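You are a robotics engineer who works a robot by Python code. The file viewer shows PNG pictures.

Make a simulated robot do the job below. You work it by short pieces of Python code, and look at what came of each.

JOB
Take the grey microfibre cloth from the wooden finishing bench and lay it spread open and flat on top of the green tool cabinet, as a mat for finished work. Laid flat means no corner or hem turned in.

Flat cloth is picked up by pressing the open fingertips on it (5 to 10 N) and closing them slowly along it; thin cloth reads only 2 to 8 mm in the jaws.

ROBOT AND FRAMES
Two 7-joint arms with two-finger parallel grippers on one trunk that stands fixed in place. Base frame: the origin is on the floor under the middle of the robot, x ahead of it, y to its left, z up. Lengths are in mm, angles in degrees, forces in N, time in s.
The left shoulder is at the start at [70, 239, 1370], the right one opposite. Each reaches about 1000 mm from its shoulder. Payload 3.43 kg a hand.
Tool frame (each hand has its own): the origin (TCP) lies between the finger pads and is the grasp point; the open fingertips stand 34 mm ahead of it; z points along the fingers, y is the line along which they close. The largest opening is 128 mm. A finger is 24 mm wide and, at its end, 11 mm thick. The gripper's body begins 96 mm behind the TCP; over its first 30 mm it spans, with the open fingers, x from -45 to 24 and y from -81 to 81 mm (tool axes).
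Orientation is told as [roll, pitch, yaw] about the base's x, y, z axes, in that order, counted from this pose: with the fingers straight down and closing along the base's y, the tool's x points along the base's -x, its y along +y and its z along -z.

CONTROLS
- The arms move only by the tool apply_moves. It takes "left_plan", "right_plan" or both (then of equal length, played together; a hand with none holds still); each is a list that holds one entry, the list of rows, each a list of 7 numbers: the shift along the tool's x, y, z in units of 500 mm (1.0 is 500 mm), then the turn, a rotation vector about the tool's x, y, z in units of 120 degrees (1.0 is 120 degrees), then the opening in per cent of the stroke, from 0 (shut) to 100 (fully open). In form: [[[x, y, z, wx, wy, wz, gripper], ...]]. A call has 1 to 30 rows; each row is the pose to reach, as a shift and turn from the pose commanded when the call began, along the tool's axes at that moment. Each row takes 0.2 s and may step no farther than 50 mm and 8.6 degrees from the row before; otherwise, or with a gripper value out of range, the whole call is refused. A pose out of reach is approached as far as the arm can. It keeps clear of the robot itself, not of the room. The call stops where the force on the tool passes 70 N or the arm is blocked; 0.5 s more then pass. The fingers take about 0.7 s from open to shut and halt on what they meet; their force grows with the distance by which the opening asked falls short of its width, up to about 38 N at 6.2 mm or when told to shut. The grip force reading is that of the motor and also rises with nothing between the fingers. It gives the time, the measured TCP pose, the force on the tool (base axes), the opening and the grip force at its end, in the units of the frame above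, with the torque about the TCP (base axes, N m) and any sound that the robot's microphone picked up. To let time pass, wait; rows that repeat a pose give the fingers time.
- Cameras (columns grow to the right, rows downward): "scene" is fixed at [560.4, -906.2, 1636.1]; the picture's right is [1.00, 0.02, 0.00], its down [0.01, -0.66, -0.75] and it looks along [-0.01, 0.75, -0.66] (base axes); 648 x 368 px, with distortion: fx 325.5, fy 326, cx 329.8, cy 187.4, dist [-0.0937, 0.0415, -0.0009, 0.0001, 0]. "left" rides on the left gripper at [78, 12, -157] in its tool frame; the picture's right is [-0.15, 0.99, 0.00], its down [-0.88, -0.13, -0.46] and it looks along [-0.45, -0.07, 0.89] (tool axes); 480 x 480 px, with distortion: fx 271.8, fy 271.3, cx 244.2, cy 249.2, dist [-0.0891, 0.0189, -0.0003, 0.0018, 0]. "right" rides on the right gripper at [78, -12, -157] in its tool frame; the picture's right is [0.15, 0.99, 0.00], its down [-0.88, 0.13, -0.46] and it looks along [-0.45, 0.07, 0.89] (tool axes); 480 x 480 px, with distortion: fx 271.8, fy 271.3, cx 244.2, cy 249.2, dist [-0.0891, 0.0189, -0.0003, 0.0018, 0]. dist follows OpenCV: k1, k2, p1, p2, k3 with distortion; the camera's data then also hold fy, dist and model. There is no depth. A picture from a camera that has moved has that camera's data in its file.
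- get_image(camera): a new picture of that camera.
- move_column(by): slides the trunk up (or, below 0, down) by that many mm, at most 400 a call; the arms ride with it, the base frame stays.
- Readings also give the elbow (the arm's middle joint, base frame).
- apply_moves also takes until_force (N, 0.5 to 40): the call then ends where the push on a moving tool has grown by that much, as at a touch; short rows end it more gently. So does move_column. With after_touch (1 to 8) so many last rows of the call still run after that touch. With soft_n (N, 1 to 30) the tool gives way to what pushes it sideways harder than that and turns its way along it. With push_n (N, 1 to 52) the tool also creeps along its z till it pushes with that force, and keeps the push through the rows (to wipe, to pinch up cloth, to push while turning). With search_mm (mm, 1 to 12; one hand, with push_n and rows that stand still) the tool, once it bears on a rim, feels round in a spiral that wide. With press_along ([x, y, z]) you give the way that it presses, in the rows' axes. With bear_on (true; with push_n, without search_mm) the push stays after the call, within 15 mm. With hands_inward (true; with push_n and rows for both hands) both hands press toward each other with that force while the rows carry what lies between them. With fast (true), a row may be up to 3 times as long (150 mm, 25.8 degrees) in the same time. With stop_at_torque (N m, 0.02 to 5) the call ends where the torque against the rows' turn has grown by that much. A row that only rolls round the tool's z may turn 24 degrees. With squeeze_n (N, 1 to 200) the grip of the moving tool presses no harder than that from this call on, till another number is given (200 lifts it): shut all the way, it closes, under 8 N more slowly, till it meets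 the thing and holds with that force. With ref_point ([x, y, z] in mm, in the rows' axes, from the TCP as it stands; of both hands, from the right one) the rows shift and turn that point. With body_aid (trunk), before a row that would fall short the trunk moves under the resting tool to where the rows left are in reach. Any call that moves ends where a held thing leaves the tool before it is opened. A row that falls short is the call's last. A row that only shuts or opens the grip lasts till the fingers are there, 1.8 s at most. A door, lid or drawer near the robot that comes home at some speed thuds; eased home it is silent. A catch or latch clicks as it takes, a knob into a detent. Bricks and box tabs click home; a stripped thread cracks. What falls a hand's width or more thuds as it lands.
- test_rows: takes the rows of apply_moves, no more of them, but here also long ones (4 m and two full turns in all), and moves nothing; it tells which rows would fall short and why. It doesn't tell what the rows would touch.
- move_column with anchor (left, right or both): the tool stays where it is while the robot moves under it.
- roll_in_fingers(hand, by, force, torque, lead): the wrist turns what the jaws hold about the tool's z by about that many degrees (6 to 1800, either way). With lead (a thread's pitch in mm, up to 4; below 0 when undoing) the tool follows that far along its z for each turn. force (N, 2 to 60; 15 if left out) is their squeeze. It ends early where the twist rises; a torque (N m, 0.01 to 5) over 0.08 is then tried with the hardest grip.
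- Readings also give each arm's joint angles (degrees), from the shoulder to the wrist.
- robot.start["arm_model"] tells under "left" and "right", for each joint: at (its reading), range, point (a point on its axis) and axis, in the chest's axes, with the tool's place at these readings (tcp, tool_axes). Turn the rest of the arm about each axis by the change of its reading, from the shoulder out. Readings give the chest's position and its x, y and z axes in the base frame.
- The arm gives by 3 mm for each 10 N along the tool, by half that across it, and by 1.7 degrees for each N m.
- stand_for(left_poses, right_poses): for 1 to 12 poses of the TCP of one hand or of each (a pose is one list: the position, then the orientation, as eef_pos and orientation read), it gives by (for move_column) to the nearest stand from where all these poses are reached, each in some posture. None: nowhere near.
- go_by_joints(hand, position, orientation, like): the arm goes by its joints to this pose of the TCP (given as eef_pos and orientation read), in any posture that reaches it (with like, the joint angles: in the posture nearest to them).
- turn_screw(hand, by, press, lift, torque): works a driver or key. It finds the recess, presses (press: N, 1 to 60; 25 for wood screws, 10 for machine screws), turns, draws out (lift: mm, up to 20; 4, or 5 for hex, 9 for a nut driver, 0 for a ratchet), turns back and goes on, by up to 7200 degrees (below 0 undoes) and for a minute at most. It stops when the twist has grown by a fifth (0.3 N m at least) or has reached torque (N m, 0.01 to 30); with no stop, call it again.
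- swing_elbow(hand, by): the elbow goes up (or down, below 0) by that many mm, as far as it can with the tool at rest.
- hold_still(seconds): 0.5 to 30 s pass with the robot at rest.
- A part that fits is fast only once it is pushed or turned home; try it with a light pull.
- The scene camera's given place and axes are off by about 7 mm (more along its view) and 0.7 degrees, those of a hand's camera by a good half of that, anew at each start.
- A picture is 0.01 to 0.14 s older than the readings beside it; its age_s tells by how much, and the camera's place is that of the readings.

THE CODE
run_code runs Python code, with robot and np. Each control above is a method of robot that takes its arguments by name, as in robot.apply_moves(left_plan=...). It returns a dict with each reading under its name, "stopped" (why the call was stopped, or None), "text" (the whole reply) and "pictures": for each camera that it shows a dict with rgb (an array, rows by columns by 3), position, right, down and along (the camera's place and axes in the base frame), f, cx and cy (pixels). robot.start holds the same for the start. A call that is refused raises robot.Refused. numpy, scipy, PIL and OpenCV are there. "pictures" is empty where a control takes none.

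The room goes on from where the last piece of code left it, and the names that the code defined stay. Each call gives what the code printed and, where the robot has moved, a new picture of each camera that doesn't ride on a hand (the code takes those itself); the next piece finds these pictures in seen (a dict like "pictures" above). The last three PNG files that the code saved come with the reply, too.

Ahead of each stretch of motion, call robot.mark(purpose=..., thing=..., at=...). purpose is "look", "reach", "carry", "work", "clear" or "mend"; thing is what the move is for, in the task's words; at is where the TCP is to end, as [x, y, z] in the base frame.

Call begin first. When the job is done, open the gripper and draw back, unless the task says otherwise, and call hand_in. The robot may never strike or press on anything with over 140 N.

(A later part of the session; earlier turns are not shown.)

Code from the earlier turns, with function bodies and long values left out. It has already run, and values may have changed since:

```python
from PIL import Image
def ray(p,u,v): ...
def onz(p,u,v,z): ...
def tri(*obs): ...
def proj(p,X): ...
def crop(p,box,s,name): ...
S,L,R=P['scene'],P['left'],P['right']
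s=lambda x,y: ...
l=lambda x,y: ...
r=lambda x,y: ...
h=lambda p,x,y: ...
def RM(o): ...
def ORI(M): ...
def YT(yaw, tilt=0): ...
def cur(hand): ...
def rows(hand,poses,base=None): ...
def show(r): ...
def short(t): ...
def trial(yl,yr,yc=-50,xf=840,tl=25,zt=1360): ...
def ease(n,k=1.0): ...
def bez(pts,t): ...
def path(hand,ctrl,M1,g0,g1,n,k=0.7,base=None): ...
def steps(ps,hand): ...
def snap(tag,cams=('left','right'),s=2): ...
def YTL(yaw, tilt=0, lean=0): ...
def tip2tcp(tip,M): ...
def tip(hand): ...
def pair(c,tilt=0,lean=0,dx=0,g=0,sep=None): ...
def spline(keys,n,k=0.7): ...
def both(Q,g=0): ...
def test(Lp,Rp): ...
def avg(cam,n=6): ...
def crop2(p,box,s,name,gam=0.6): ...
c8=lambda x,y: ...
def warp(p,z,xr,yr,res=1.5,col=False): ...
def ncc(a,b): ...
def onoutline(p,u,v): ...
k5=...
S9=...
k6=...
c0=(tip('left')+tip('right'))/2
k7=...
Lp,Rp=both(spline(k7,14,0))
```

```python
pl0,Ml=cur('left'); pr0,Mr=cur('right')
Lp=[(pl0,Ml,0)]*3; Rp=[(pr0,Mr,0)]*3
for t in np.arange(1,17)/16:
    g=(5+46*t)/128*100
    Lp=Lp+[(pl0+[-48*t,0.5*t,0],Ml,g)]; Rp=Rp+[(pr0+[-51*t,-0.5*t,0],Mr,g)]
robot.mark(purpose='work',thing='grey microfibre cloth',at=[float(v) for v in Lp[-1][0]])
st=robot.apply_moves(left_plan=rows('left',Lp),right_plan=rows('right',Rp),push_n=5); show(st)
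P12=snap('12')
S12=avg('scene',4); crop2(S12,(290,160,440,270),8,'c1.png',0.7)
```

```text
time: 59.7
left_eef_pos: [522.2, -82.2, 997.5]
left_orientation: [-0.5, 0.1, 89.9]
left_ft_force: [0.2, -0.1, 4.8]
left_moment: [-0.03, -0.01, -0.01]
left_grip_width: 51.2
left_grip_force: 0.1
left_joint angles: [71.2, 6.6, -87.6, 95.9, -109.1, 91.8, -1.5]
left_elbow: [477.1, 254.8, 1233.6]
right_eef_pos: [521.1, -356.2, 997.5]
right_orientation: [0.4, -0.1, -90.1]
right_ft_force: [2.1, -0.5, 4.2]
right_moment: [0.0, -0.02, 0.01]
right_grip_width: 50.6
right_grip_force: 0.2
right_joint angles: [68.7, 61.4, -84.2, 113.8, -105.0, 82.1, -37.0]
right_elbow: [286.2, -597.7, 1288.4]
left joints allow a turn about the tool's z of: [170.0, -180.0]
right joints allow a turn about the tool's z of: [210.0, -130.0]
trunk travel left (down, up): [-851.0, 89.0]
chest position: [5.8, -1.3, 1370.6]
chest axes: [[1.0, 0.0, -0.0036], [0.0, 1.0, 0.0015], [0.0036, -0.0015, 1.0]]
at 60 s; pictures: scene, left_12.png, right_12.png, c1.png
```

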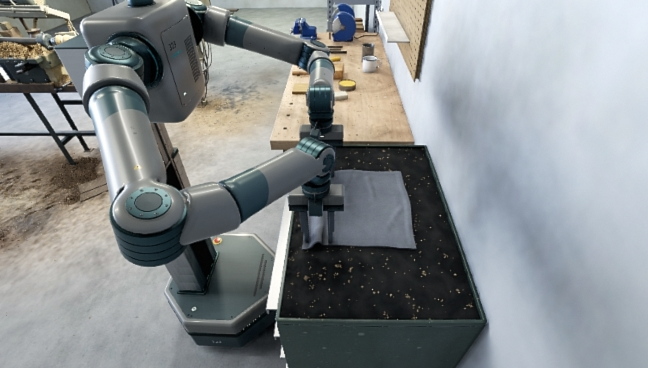

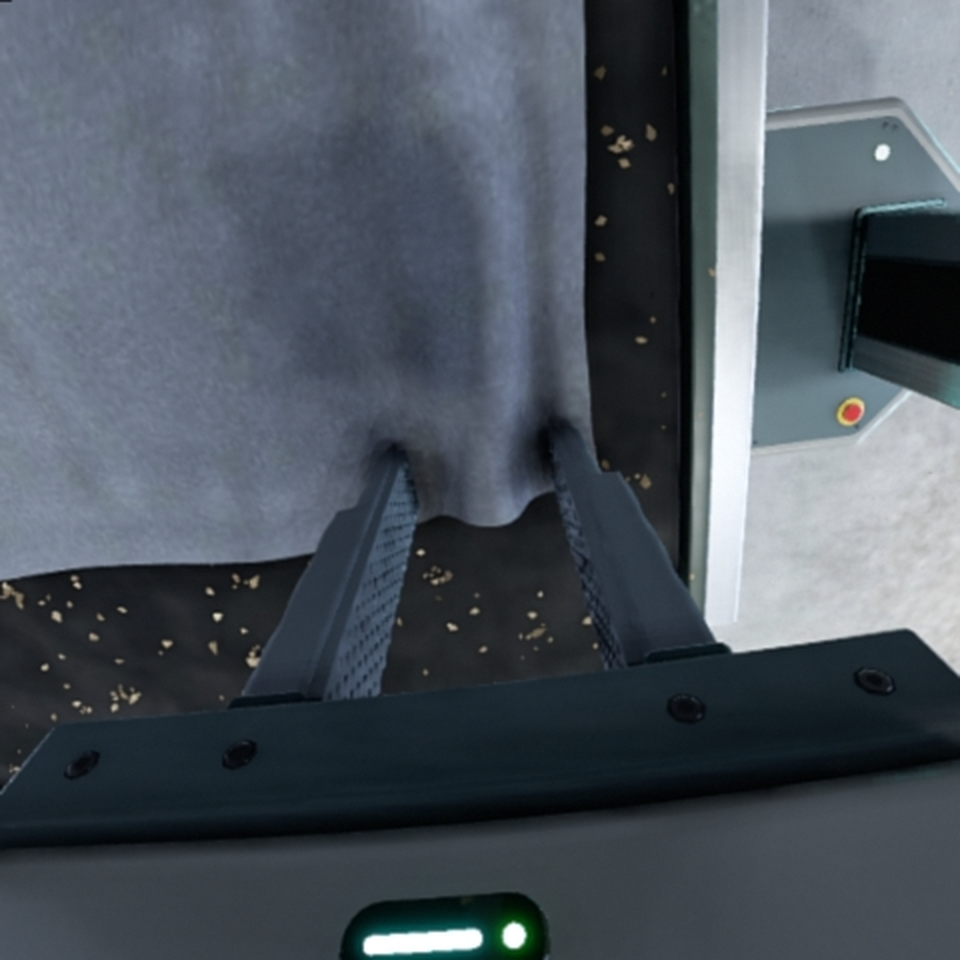

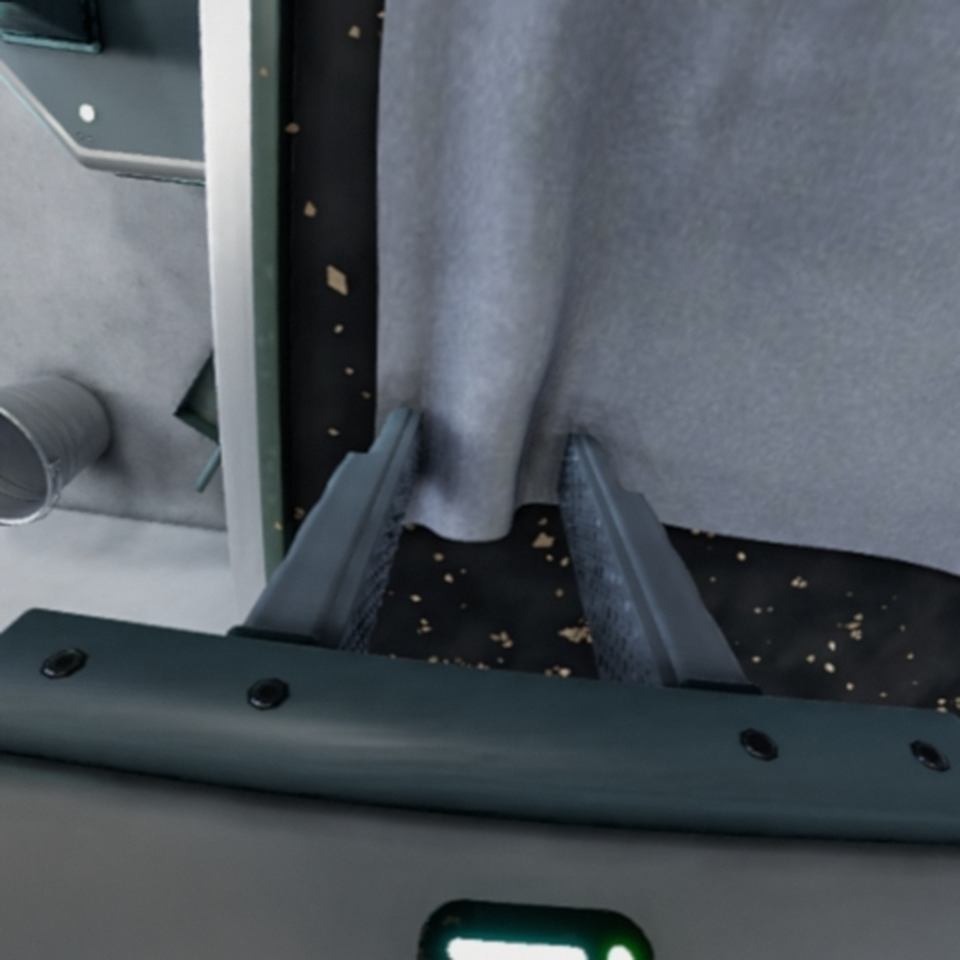

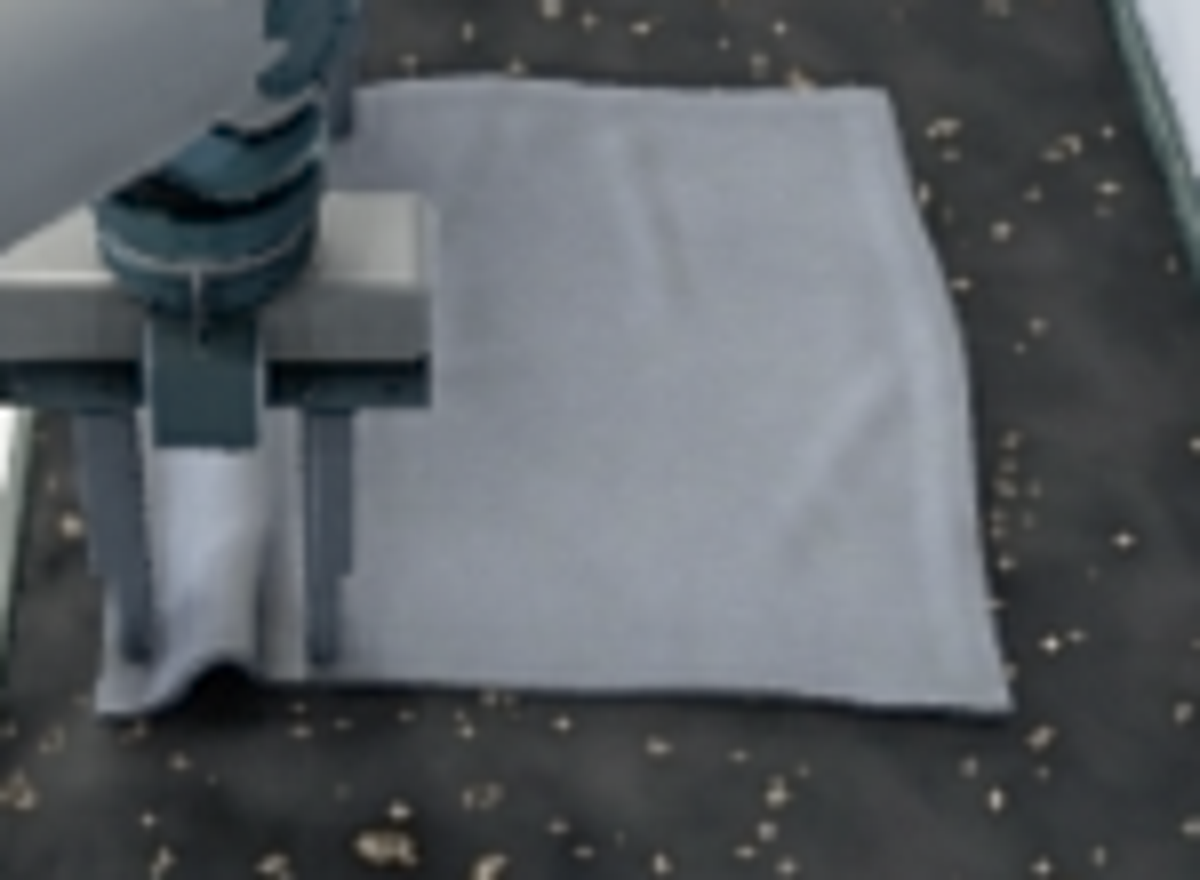

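```python
L12,R12=P12['left'],P12['right']
z=964
print('L edge',[onz(*h(L12,*q),z).round()[:2].tolist() for q in [(584,2),(585,250),(594,440)]],'rim',[onz(*h(L12,*q),z).round()[:2].tolist() for q in [(675,2),(680,300),(679,560)]],[onz(*h(L12,*q),973).round()[:2].tolist() for q in [(690,2),(693,300)]])
print('R edge',[onz(*h(R12,*q),z).round()[:2].tolist() for q in [(385,2),(378,250),(375,430)]],'rim',[onz(*h(R12,*q),z).round()[:2].tolist() for q in [(292,2),(290,300),(293,520)]],[onz(*h(R12,*q),973).round()[:2].tolist() for q in [(279,2),(279,300)]])
c=lambda x,y:(S12,290+x/8-.5,160+y/8-.5)
print([onz(*c(*q),z).round()[:2].tolist() for q in [(96,714),(1015,712),(886,89),(968,360)]])
def ony(p,u,v,y):
    o,d=ray(p,u,v); return o+d*(y-o[1])/d[1]
for nm,p,pts,y in [('R',R12,[(412,521),(430,530),(445,539),(475,542),(505,537),(512,515),(522,506),(558,504)],None),('L',L12,[(418,522),(440,516),(460,519),(480,526),(505,526),(520,515),(535,498),(553,490)],None)]:
    y=(onz(*h(p,*pts[0]),z+2)[1]+onz(*h(p,*pts[-1]),z+2)[1])/2
    Q=np.array([ony(*h(p,*q),y) for q in pts]); print(nm,Q.round(1).tolist(), 'excess',np.linalg.norm(np.diff(Q,axis=0),axis=1).sum()-np.linalg.norm(Q[0]-Q[-1]))
```

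```text
L edge [[475.0, -215.0], [481.0, -148.0], [482.0, -82.0]] rim [[450.0, -211.0], [450.0, -128.0], [450.0, -23.0]] [[448.0, -208.0], [449.0, -129.0]]
R edge [[472.0, -222.0], [475.0, -289.0], [478.0, -352.0]] rim [[445.0, -226.0], [446.0, -309.0], [446.0, -395.0]] [[445.0, -228.0], [445.0, -308.0]]
[[477.0, -382.0], [776.0, -376.0], [780.0, -51.0], [787.0, -212.0]]
R [[495.6, -379.7, 979.6], [502.8, -379.7, 984.5], [508.6, -379.7, 989.4], [519.4, -379.7, 989.0], [530.5, -379.7, 982.9], [533.9, -379.7, 965.1], [538.5, -379.7, 956.2], [554.4, -379.7, 950.1]] excess 19.156024024166996
L [[552.6, -61.3, 972.0], [544.2, -61.3, 969.3], [536.0, -61.3, 973.9], [528.1, -61.3, 981.2], [518.9, -61.3, 983.5], [513.2, -61.3, 976.7], [506.7, -61.3, 964.5], [499.2, -61.3, 959.6]] excess 15.2914044941259
at 60 s; pictures: none, as the robot has not moved
```

```python
pl0,Ml=cur('left'); pr0,Mr=cur('right')
Ml=YT(90); Mr=YT(-90)
Lp=[];Rp=[]
for t in np.arange(1,7)/6:
    Lp.append((pl0+[-8.5*t,0,0],cur('left')[1],(51+17*t)/128*100)); Rp.append((pr0+[-9.5*t,0,0],cur('right')[1],(51+19*t)/128*100))
robot.mark(purpose='work',thing='grey microfibre cloth',at=[float(v) for v in Lp[-1][0]])
st=robot.apply_moves(left_plan=rows('left',Lp),right_plan=rows('right',Rp),push_n=5); show(st)
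P13=snap('13')
S13=avg('scene',4); crop2(S13,(280,160,430,270),8,'c1.png',0.7)
```

```text
time: 61.4
left_eef_pos: [513.8, -83.2, 997.8]
left_orientation: [-0.1, 0.1, 90.4]
left_ft_force: [0.7, 0.3, 4.5]
left_moment: [-0.01, -0.04, -0.01]
left_grip_width: 68.0
left_grip_force: 0.2
left_joint angles: [71.0, 6.6, -87.7, 97.2, -109.2, 92.2, 0.1]
left_elbow: [475.7, 255.5, 1232.7]
right_eef_pos: [511.1, -356.4, 996.9]
right_orientation: [0.2, 0.1, -90.3]
right_ft_force: [1.0, -0.3, 5.6]
right_moment: [-0.02, -0.05, 0.0]
right_grip_width: 70.3
right_grip_force: 0.1
right_joint angles: [68.3, 62.3, -84.2, 115.4, -105.2, 82.0, -36.2]
right_elbow: [282.5, -601.9, 1291.7]
left joints allow a turn about the tool's z of: [170.0, -180.0]
right joints allow a turn about the tool's z of: [210.0, -130.0]
trunk travel left (down, up): [-851.0, 89.0]
chest position: [5.8, -1.3, 1370.6]
chest axes: [[1.0, 0.0001, -0.0036], [0.0, 1.0, 0.0015], [0.0036, -0.0015, 1.0]]
at 61 s; pictures: scene, left_13.png, right_13.png, c1.png
```

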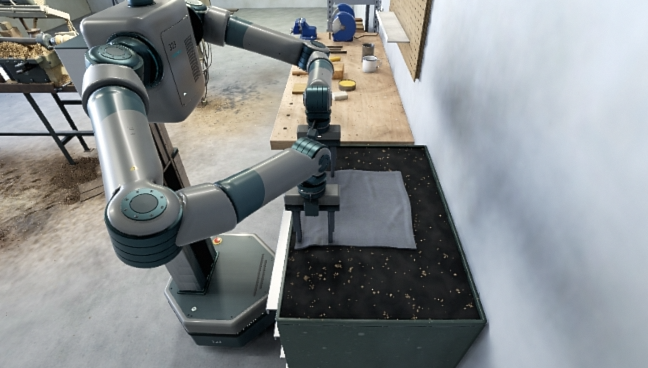

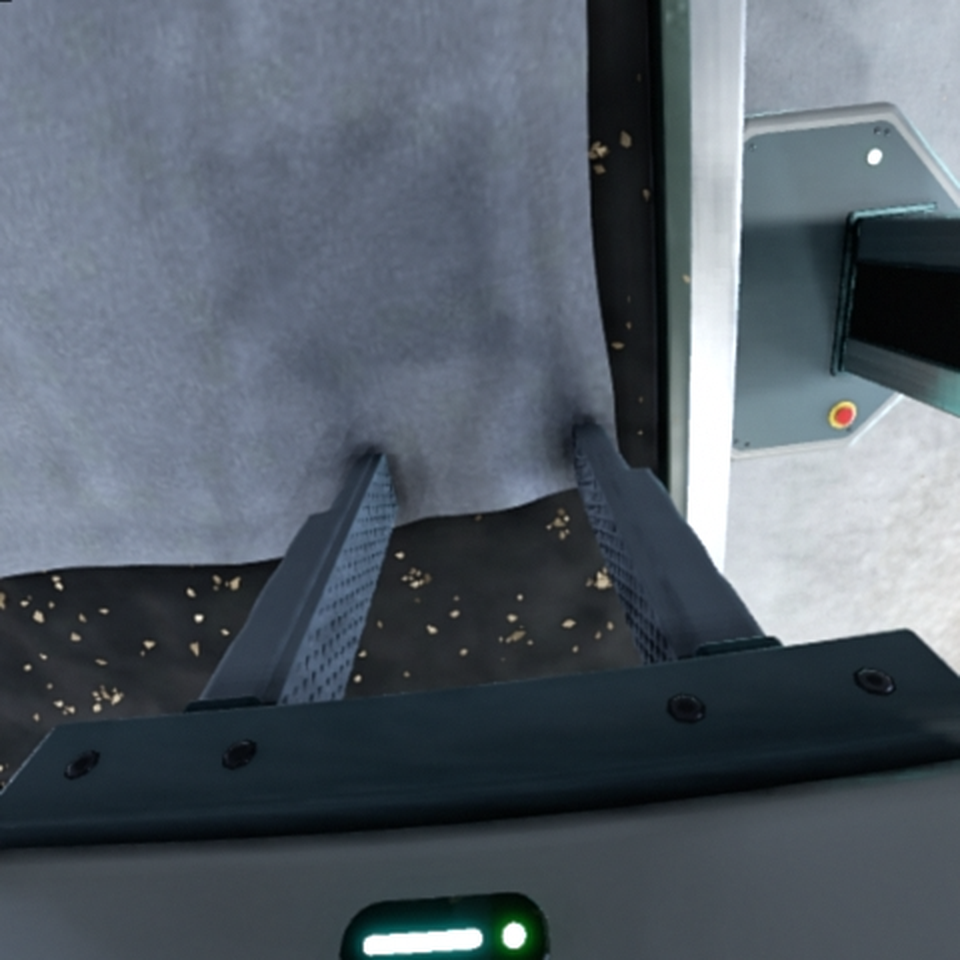

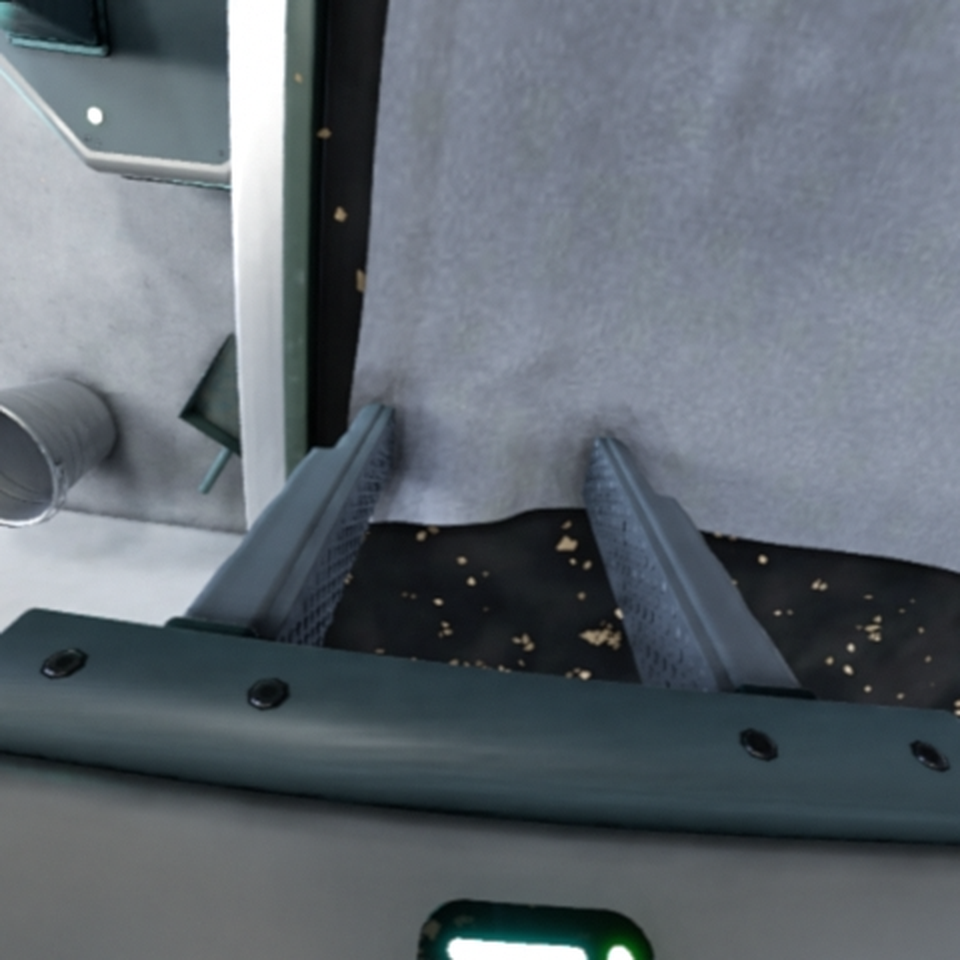

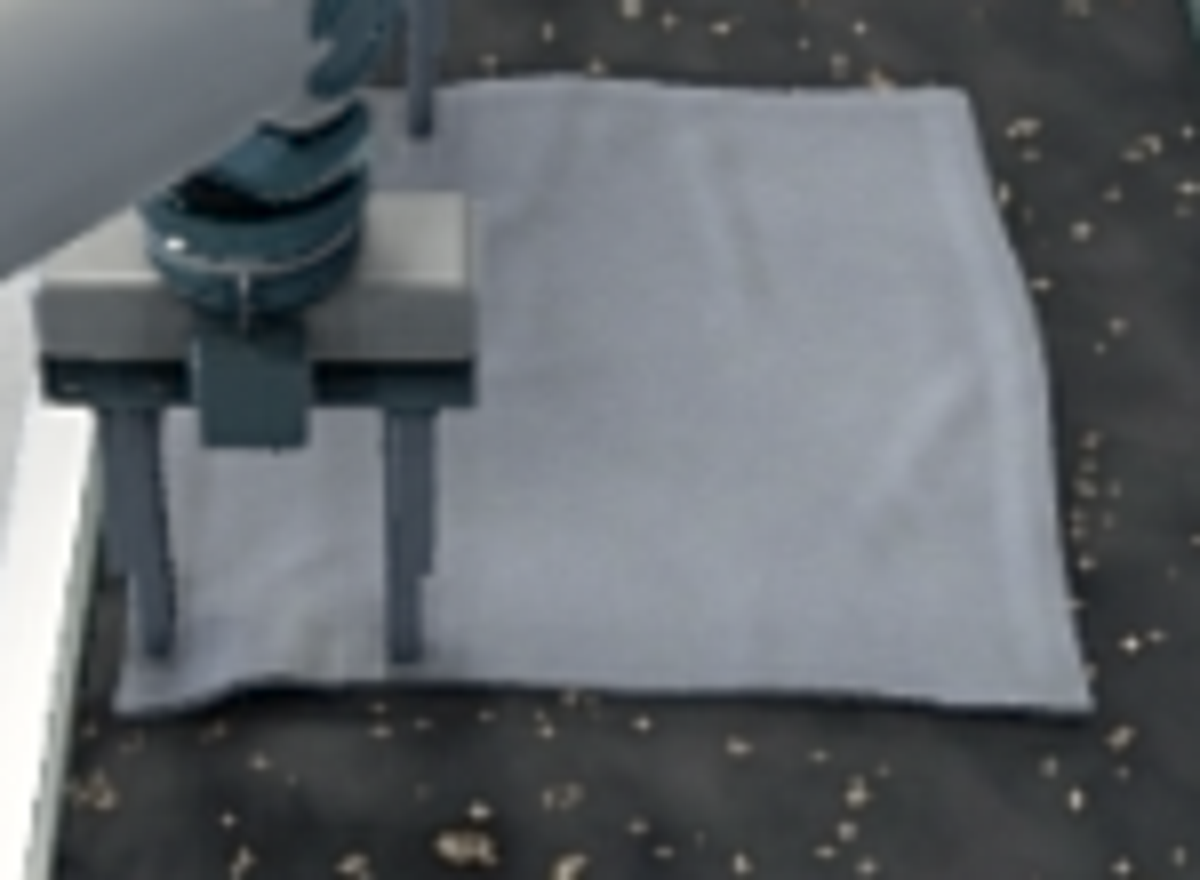

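```python
def retreat(hand,end,g0,M1):
    p0,M0=cur(hand); out=[]
    for t in ease(12,0.8):
        p=bez([p0,p0+[0,0,110],p0+[0,0,190],end],t)
        u=np.clip((p[2]-p0[2]-35)/120,0,1)
        out.append((p,M0,g0+(100-g0)*u))
    return out
Lp=retreat('left',(450,-50,1240),68/128*100,None); Rp=retreat('right',(430,-370,1240),70/128*100,None)
print(steps(Lp,'left'),steps(Rp,'right'))
if test(Lp,Rp):
    robot.mark(purpose='clear',thing='grey microfibre cloth',at=[450,-50,1240])
    st=robot.apply_moves(left_plan=rows('left',Lp),right_plan=rows('right',Rp)); show(st)
    P14=snap('14')
    S14=avg('scene',6); crop2(S14,(275,150,445,270),7,'c1.png',0.7)
```

```text
(np.float64(30.9), np.float64(0.0)) (np.float64(31.0), np.float64(0.0))
every row is in reach
time: 64.5
left_eef_pos: [448.9, -48.4, 1238.0]
left_orientation: [0.0, 0.1, 90.3]
left_ft_force: [-0.8, -0.1, 0.1]
left_moment: [0.01, 0.0, -0.01]
left_grip_width: 127.9
left_grip_force: 0.0
left_joint angles: [97.0, 10.4, -80.4, 113.2, -79.7, 97.0, 14.2]
left_elbow: [489.2, 282.3, 1430.6]
right_eef_pos: [429.1, -369.1, 1238.5]
right_orientation: [0.0, -0.1, -90.2]
right_ft_force: [0.5, -0.2, 0.3]
right_moment: [0.03, 0.02, -0.02]
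right_grip_width: 127.6
right_grip_force: 0.0
right_joint angles: [91.4, 70.9, -72.0, 129.9, -77.2, 104.4, -29.1]
right_elbow: [239.2, -636.0, 1387.0]
left joints allow a turn about the tool's z of: [180.0, -220.0]
right joints allow a turn about the tool's z of: [200.0, -140.0]
trunk travel left (down, up): [-851.0, 89.0]
chest position: [4.5, -2.8, 1371.9]
chest axes: [[1.0, 0.0, -0.0036], [0.0, 1.0, 0.0017], [0.0036, -0.0017, 1.0]]
at 64 s; pictures: scene, left_14.png, right_14.png, c1.png
```

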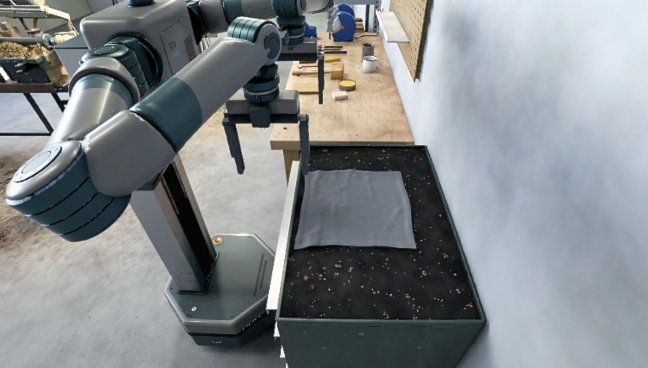

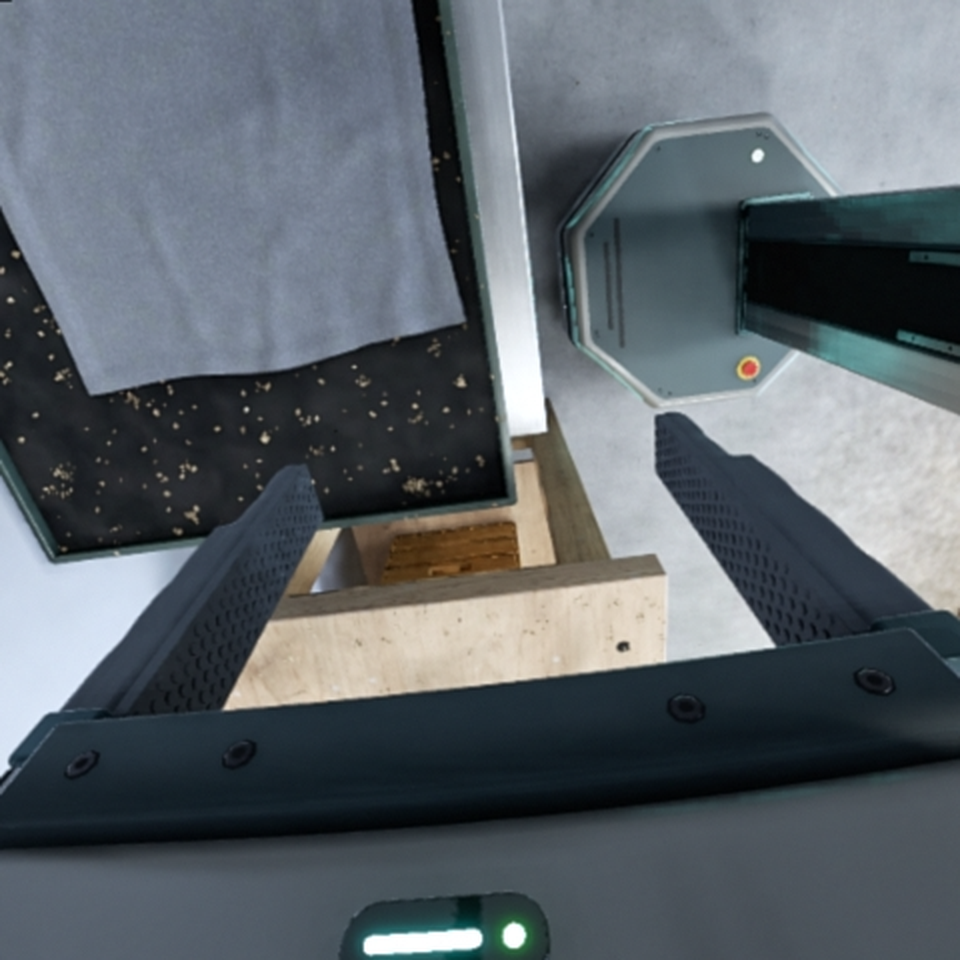

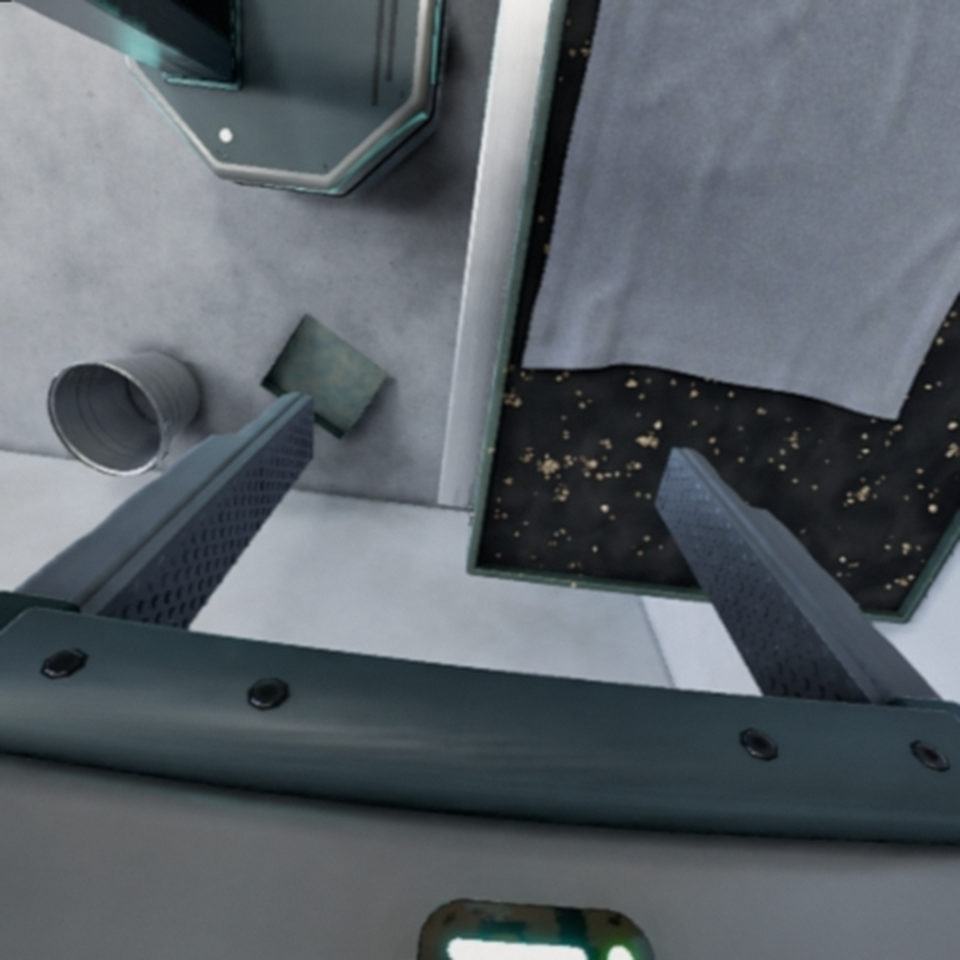

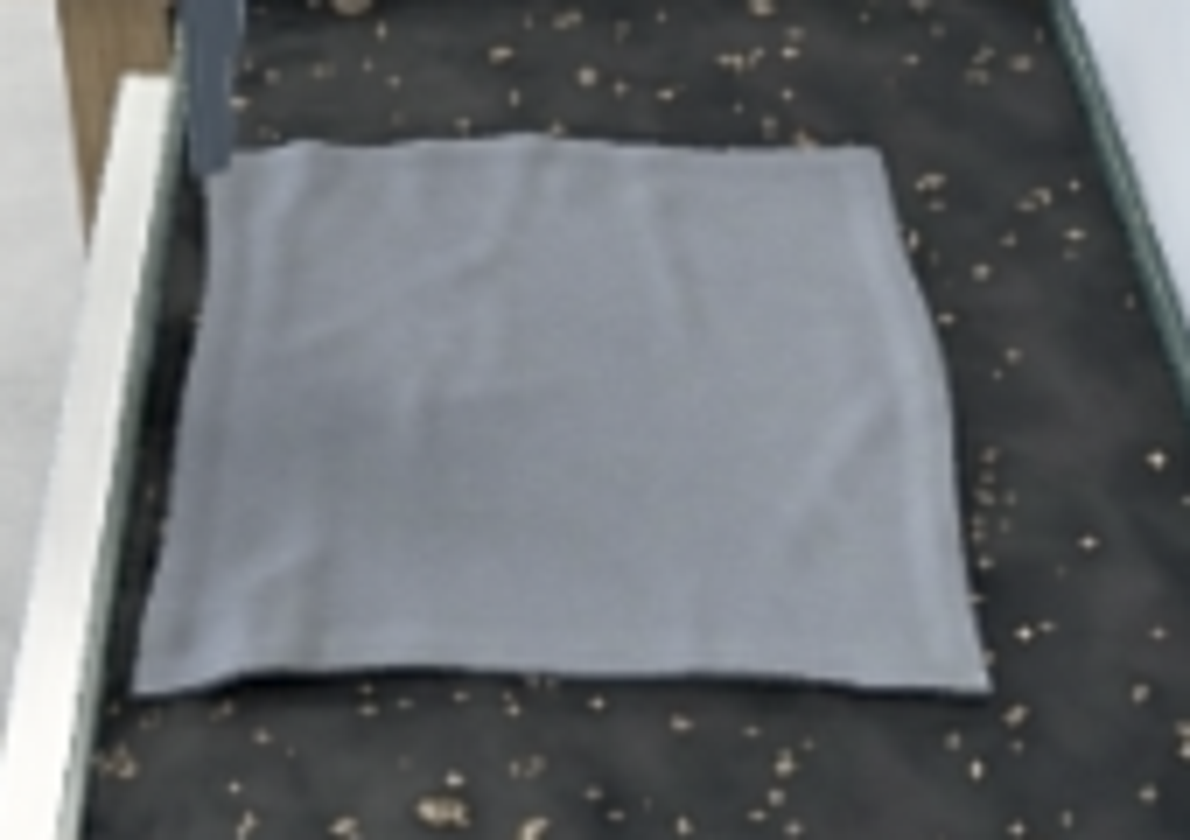

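```python
L14,R14=P14['left'],P14['right']
c=lambda x,y:(S14,275+x/7-.5,150+y/7-.5)
C=[tri(c(134,694),h(R14,523,367))[0],tri(c(992,692),h(R14,899,418))[0],tri(c(880,149),h(L14,90,395))[0],onz(*h(L14,465,322),967).round(1)]
print(C,[round(float(np.linalg.norm(C[i]-C[(i+1)%4])),1) for i in range(4)])
a=warp(S,886,(330,730),(250,650),1,True); b=warp(S14,966,(425,825),(-415,-15),1,True)
Image.fromarray(np.clip(np.hstack([a[::-1,::-1],b[::-1,::-1]]),0,255).astype(np.uint8)).resize((1400,700)).save('c1.png')
A=np.asarray(S['rgb'])[30:150,270:420]; B=np.asarray(S14['rgb']).astype(np.uint8)[30:150,270:420]
Image.fromarray(np.hstack([A,B])).resize((1500,600),Image.BICUBIC).save('c2.png')
```

```text
[array([ 458.2, -387.3,  971.1]), array([ 775.8, -379.9,  973.1]), array([779.9, -60.1, 974.6]), array([466.4, -64.4, 967. ])] [317.7, 319.8, 313.6, 323.0]
at 64 s; pictures: c1.png, c2.png
```

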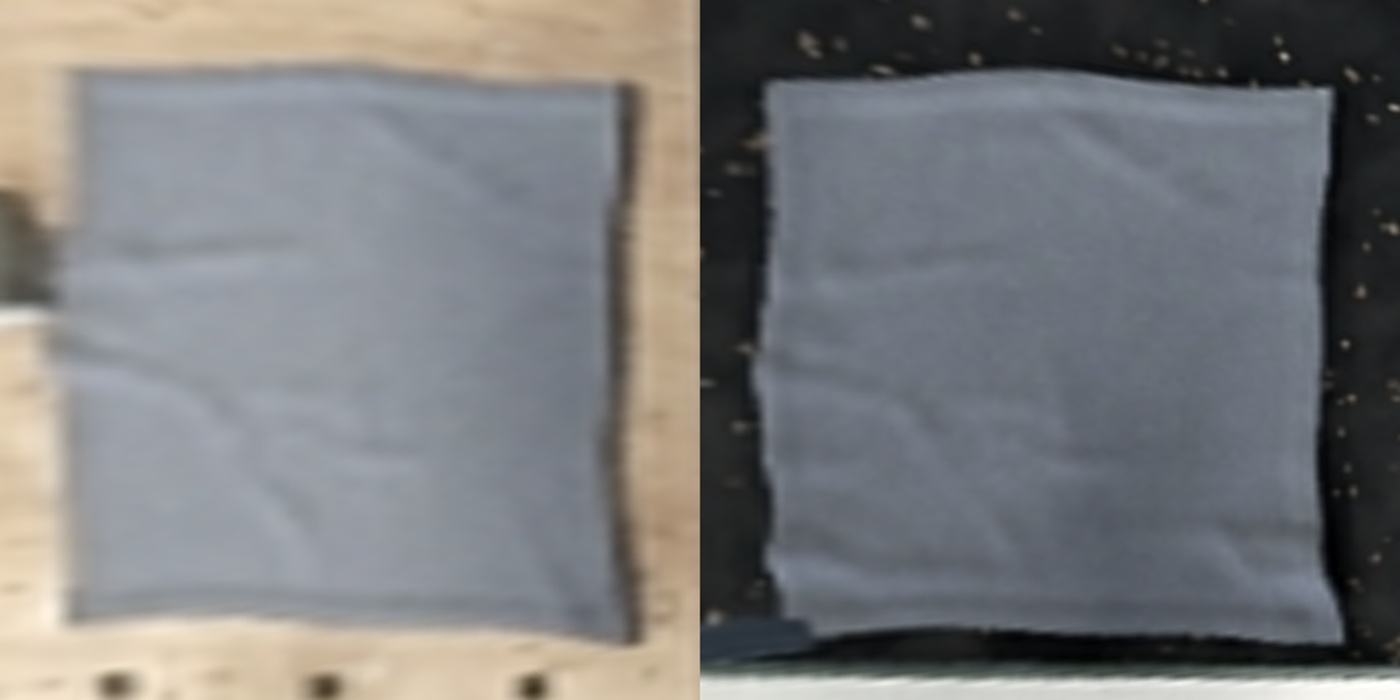

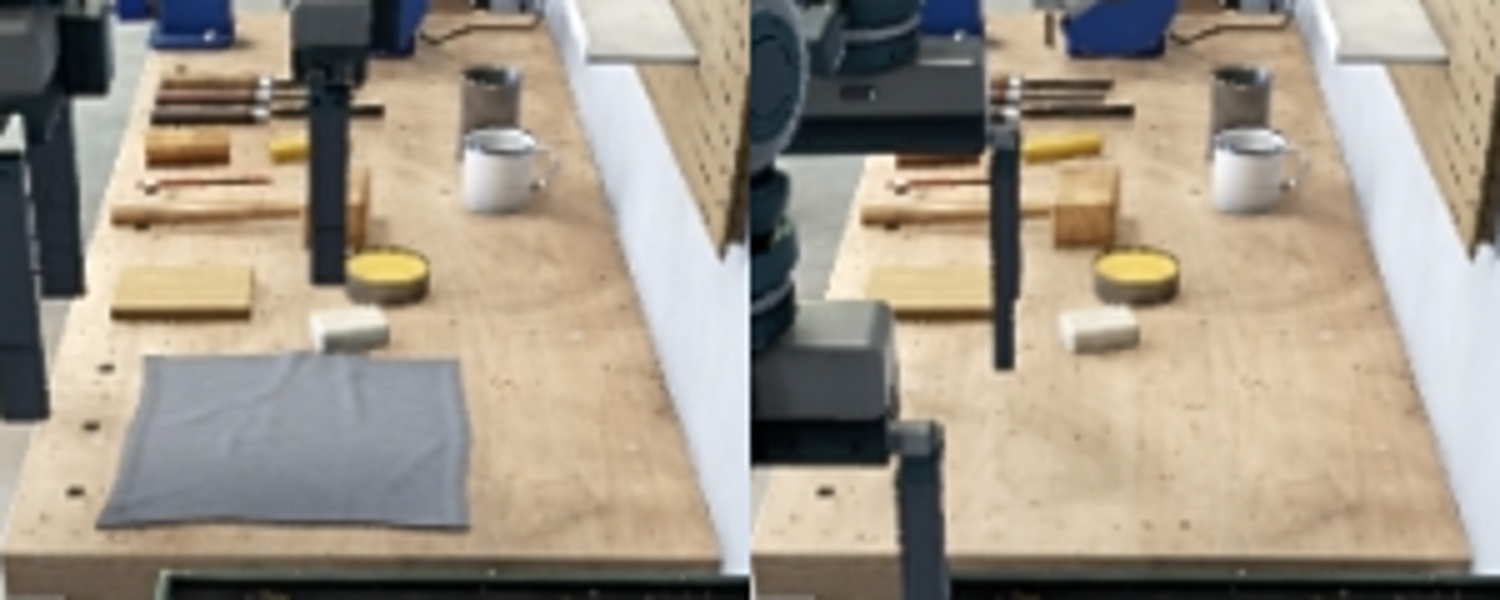

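Request:
hand_in()

```text
Handed in.
```

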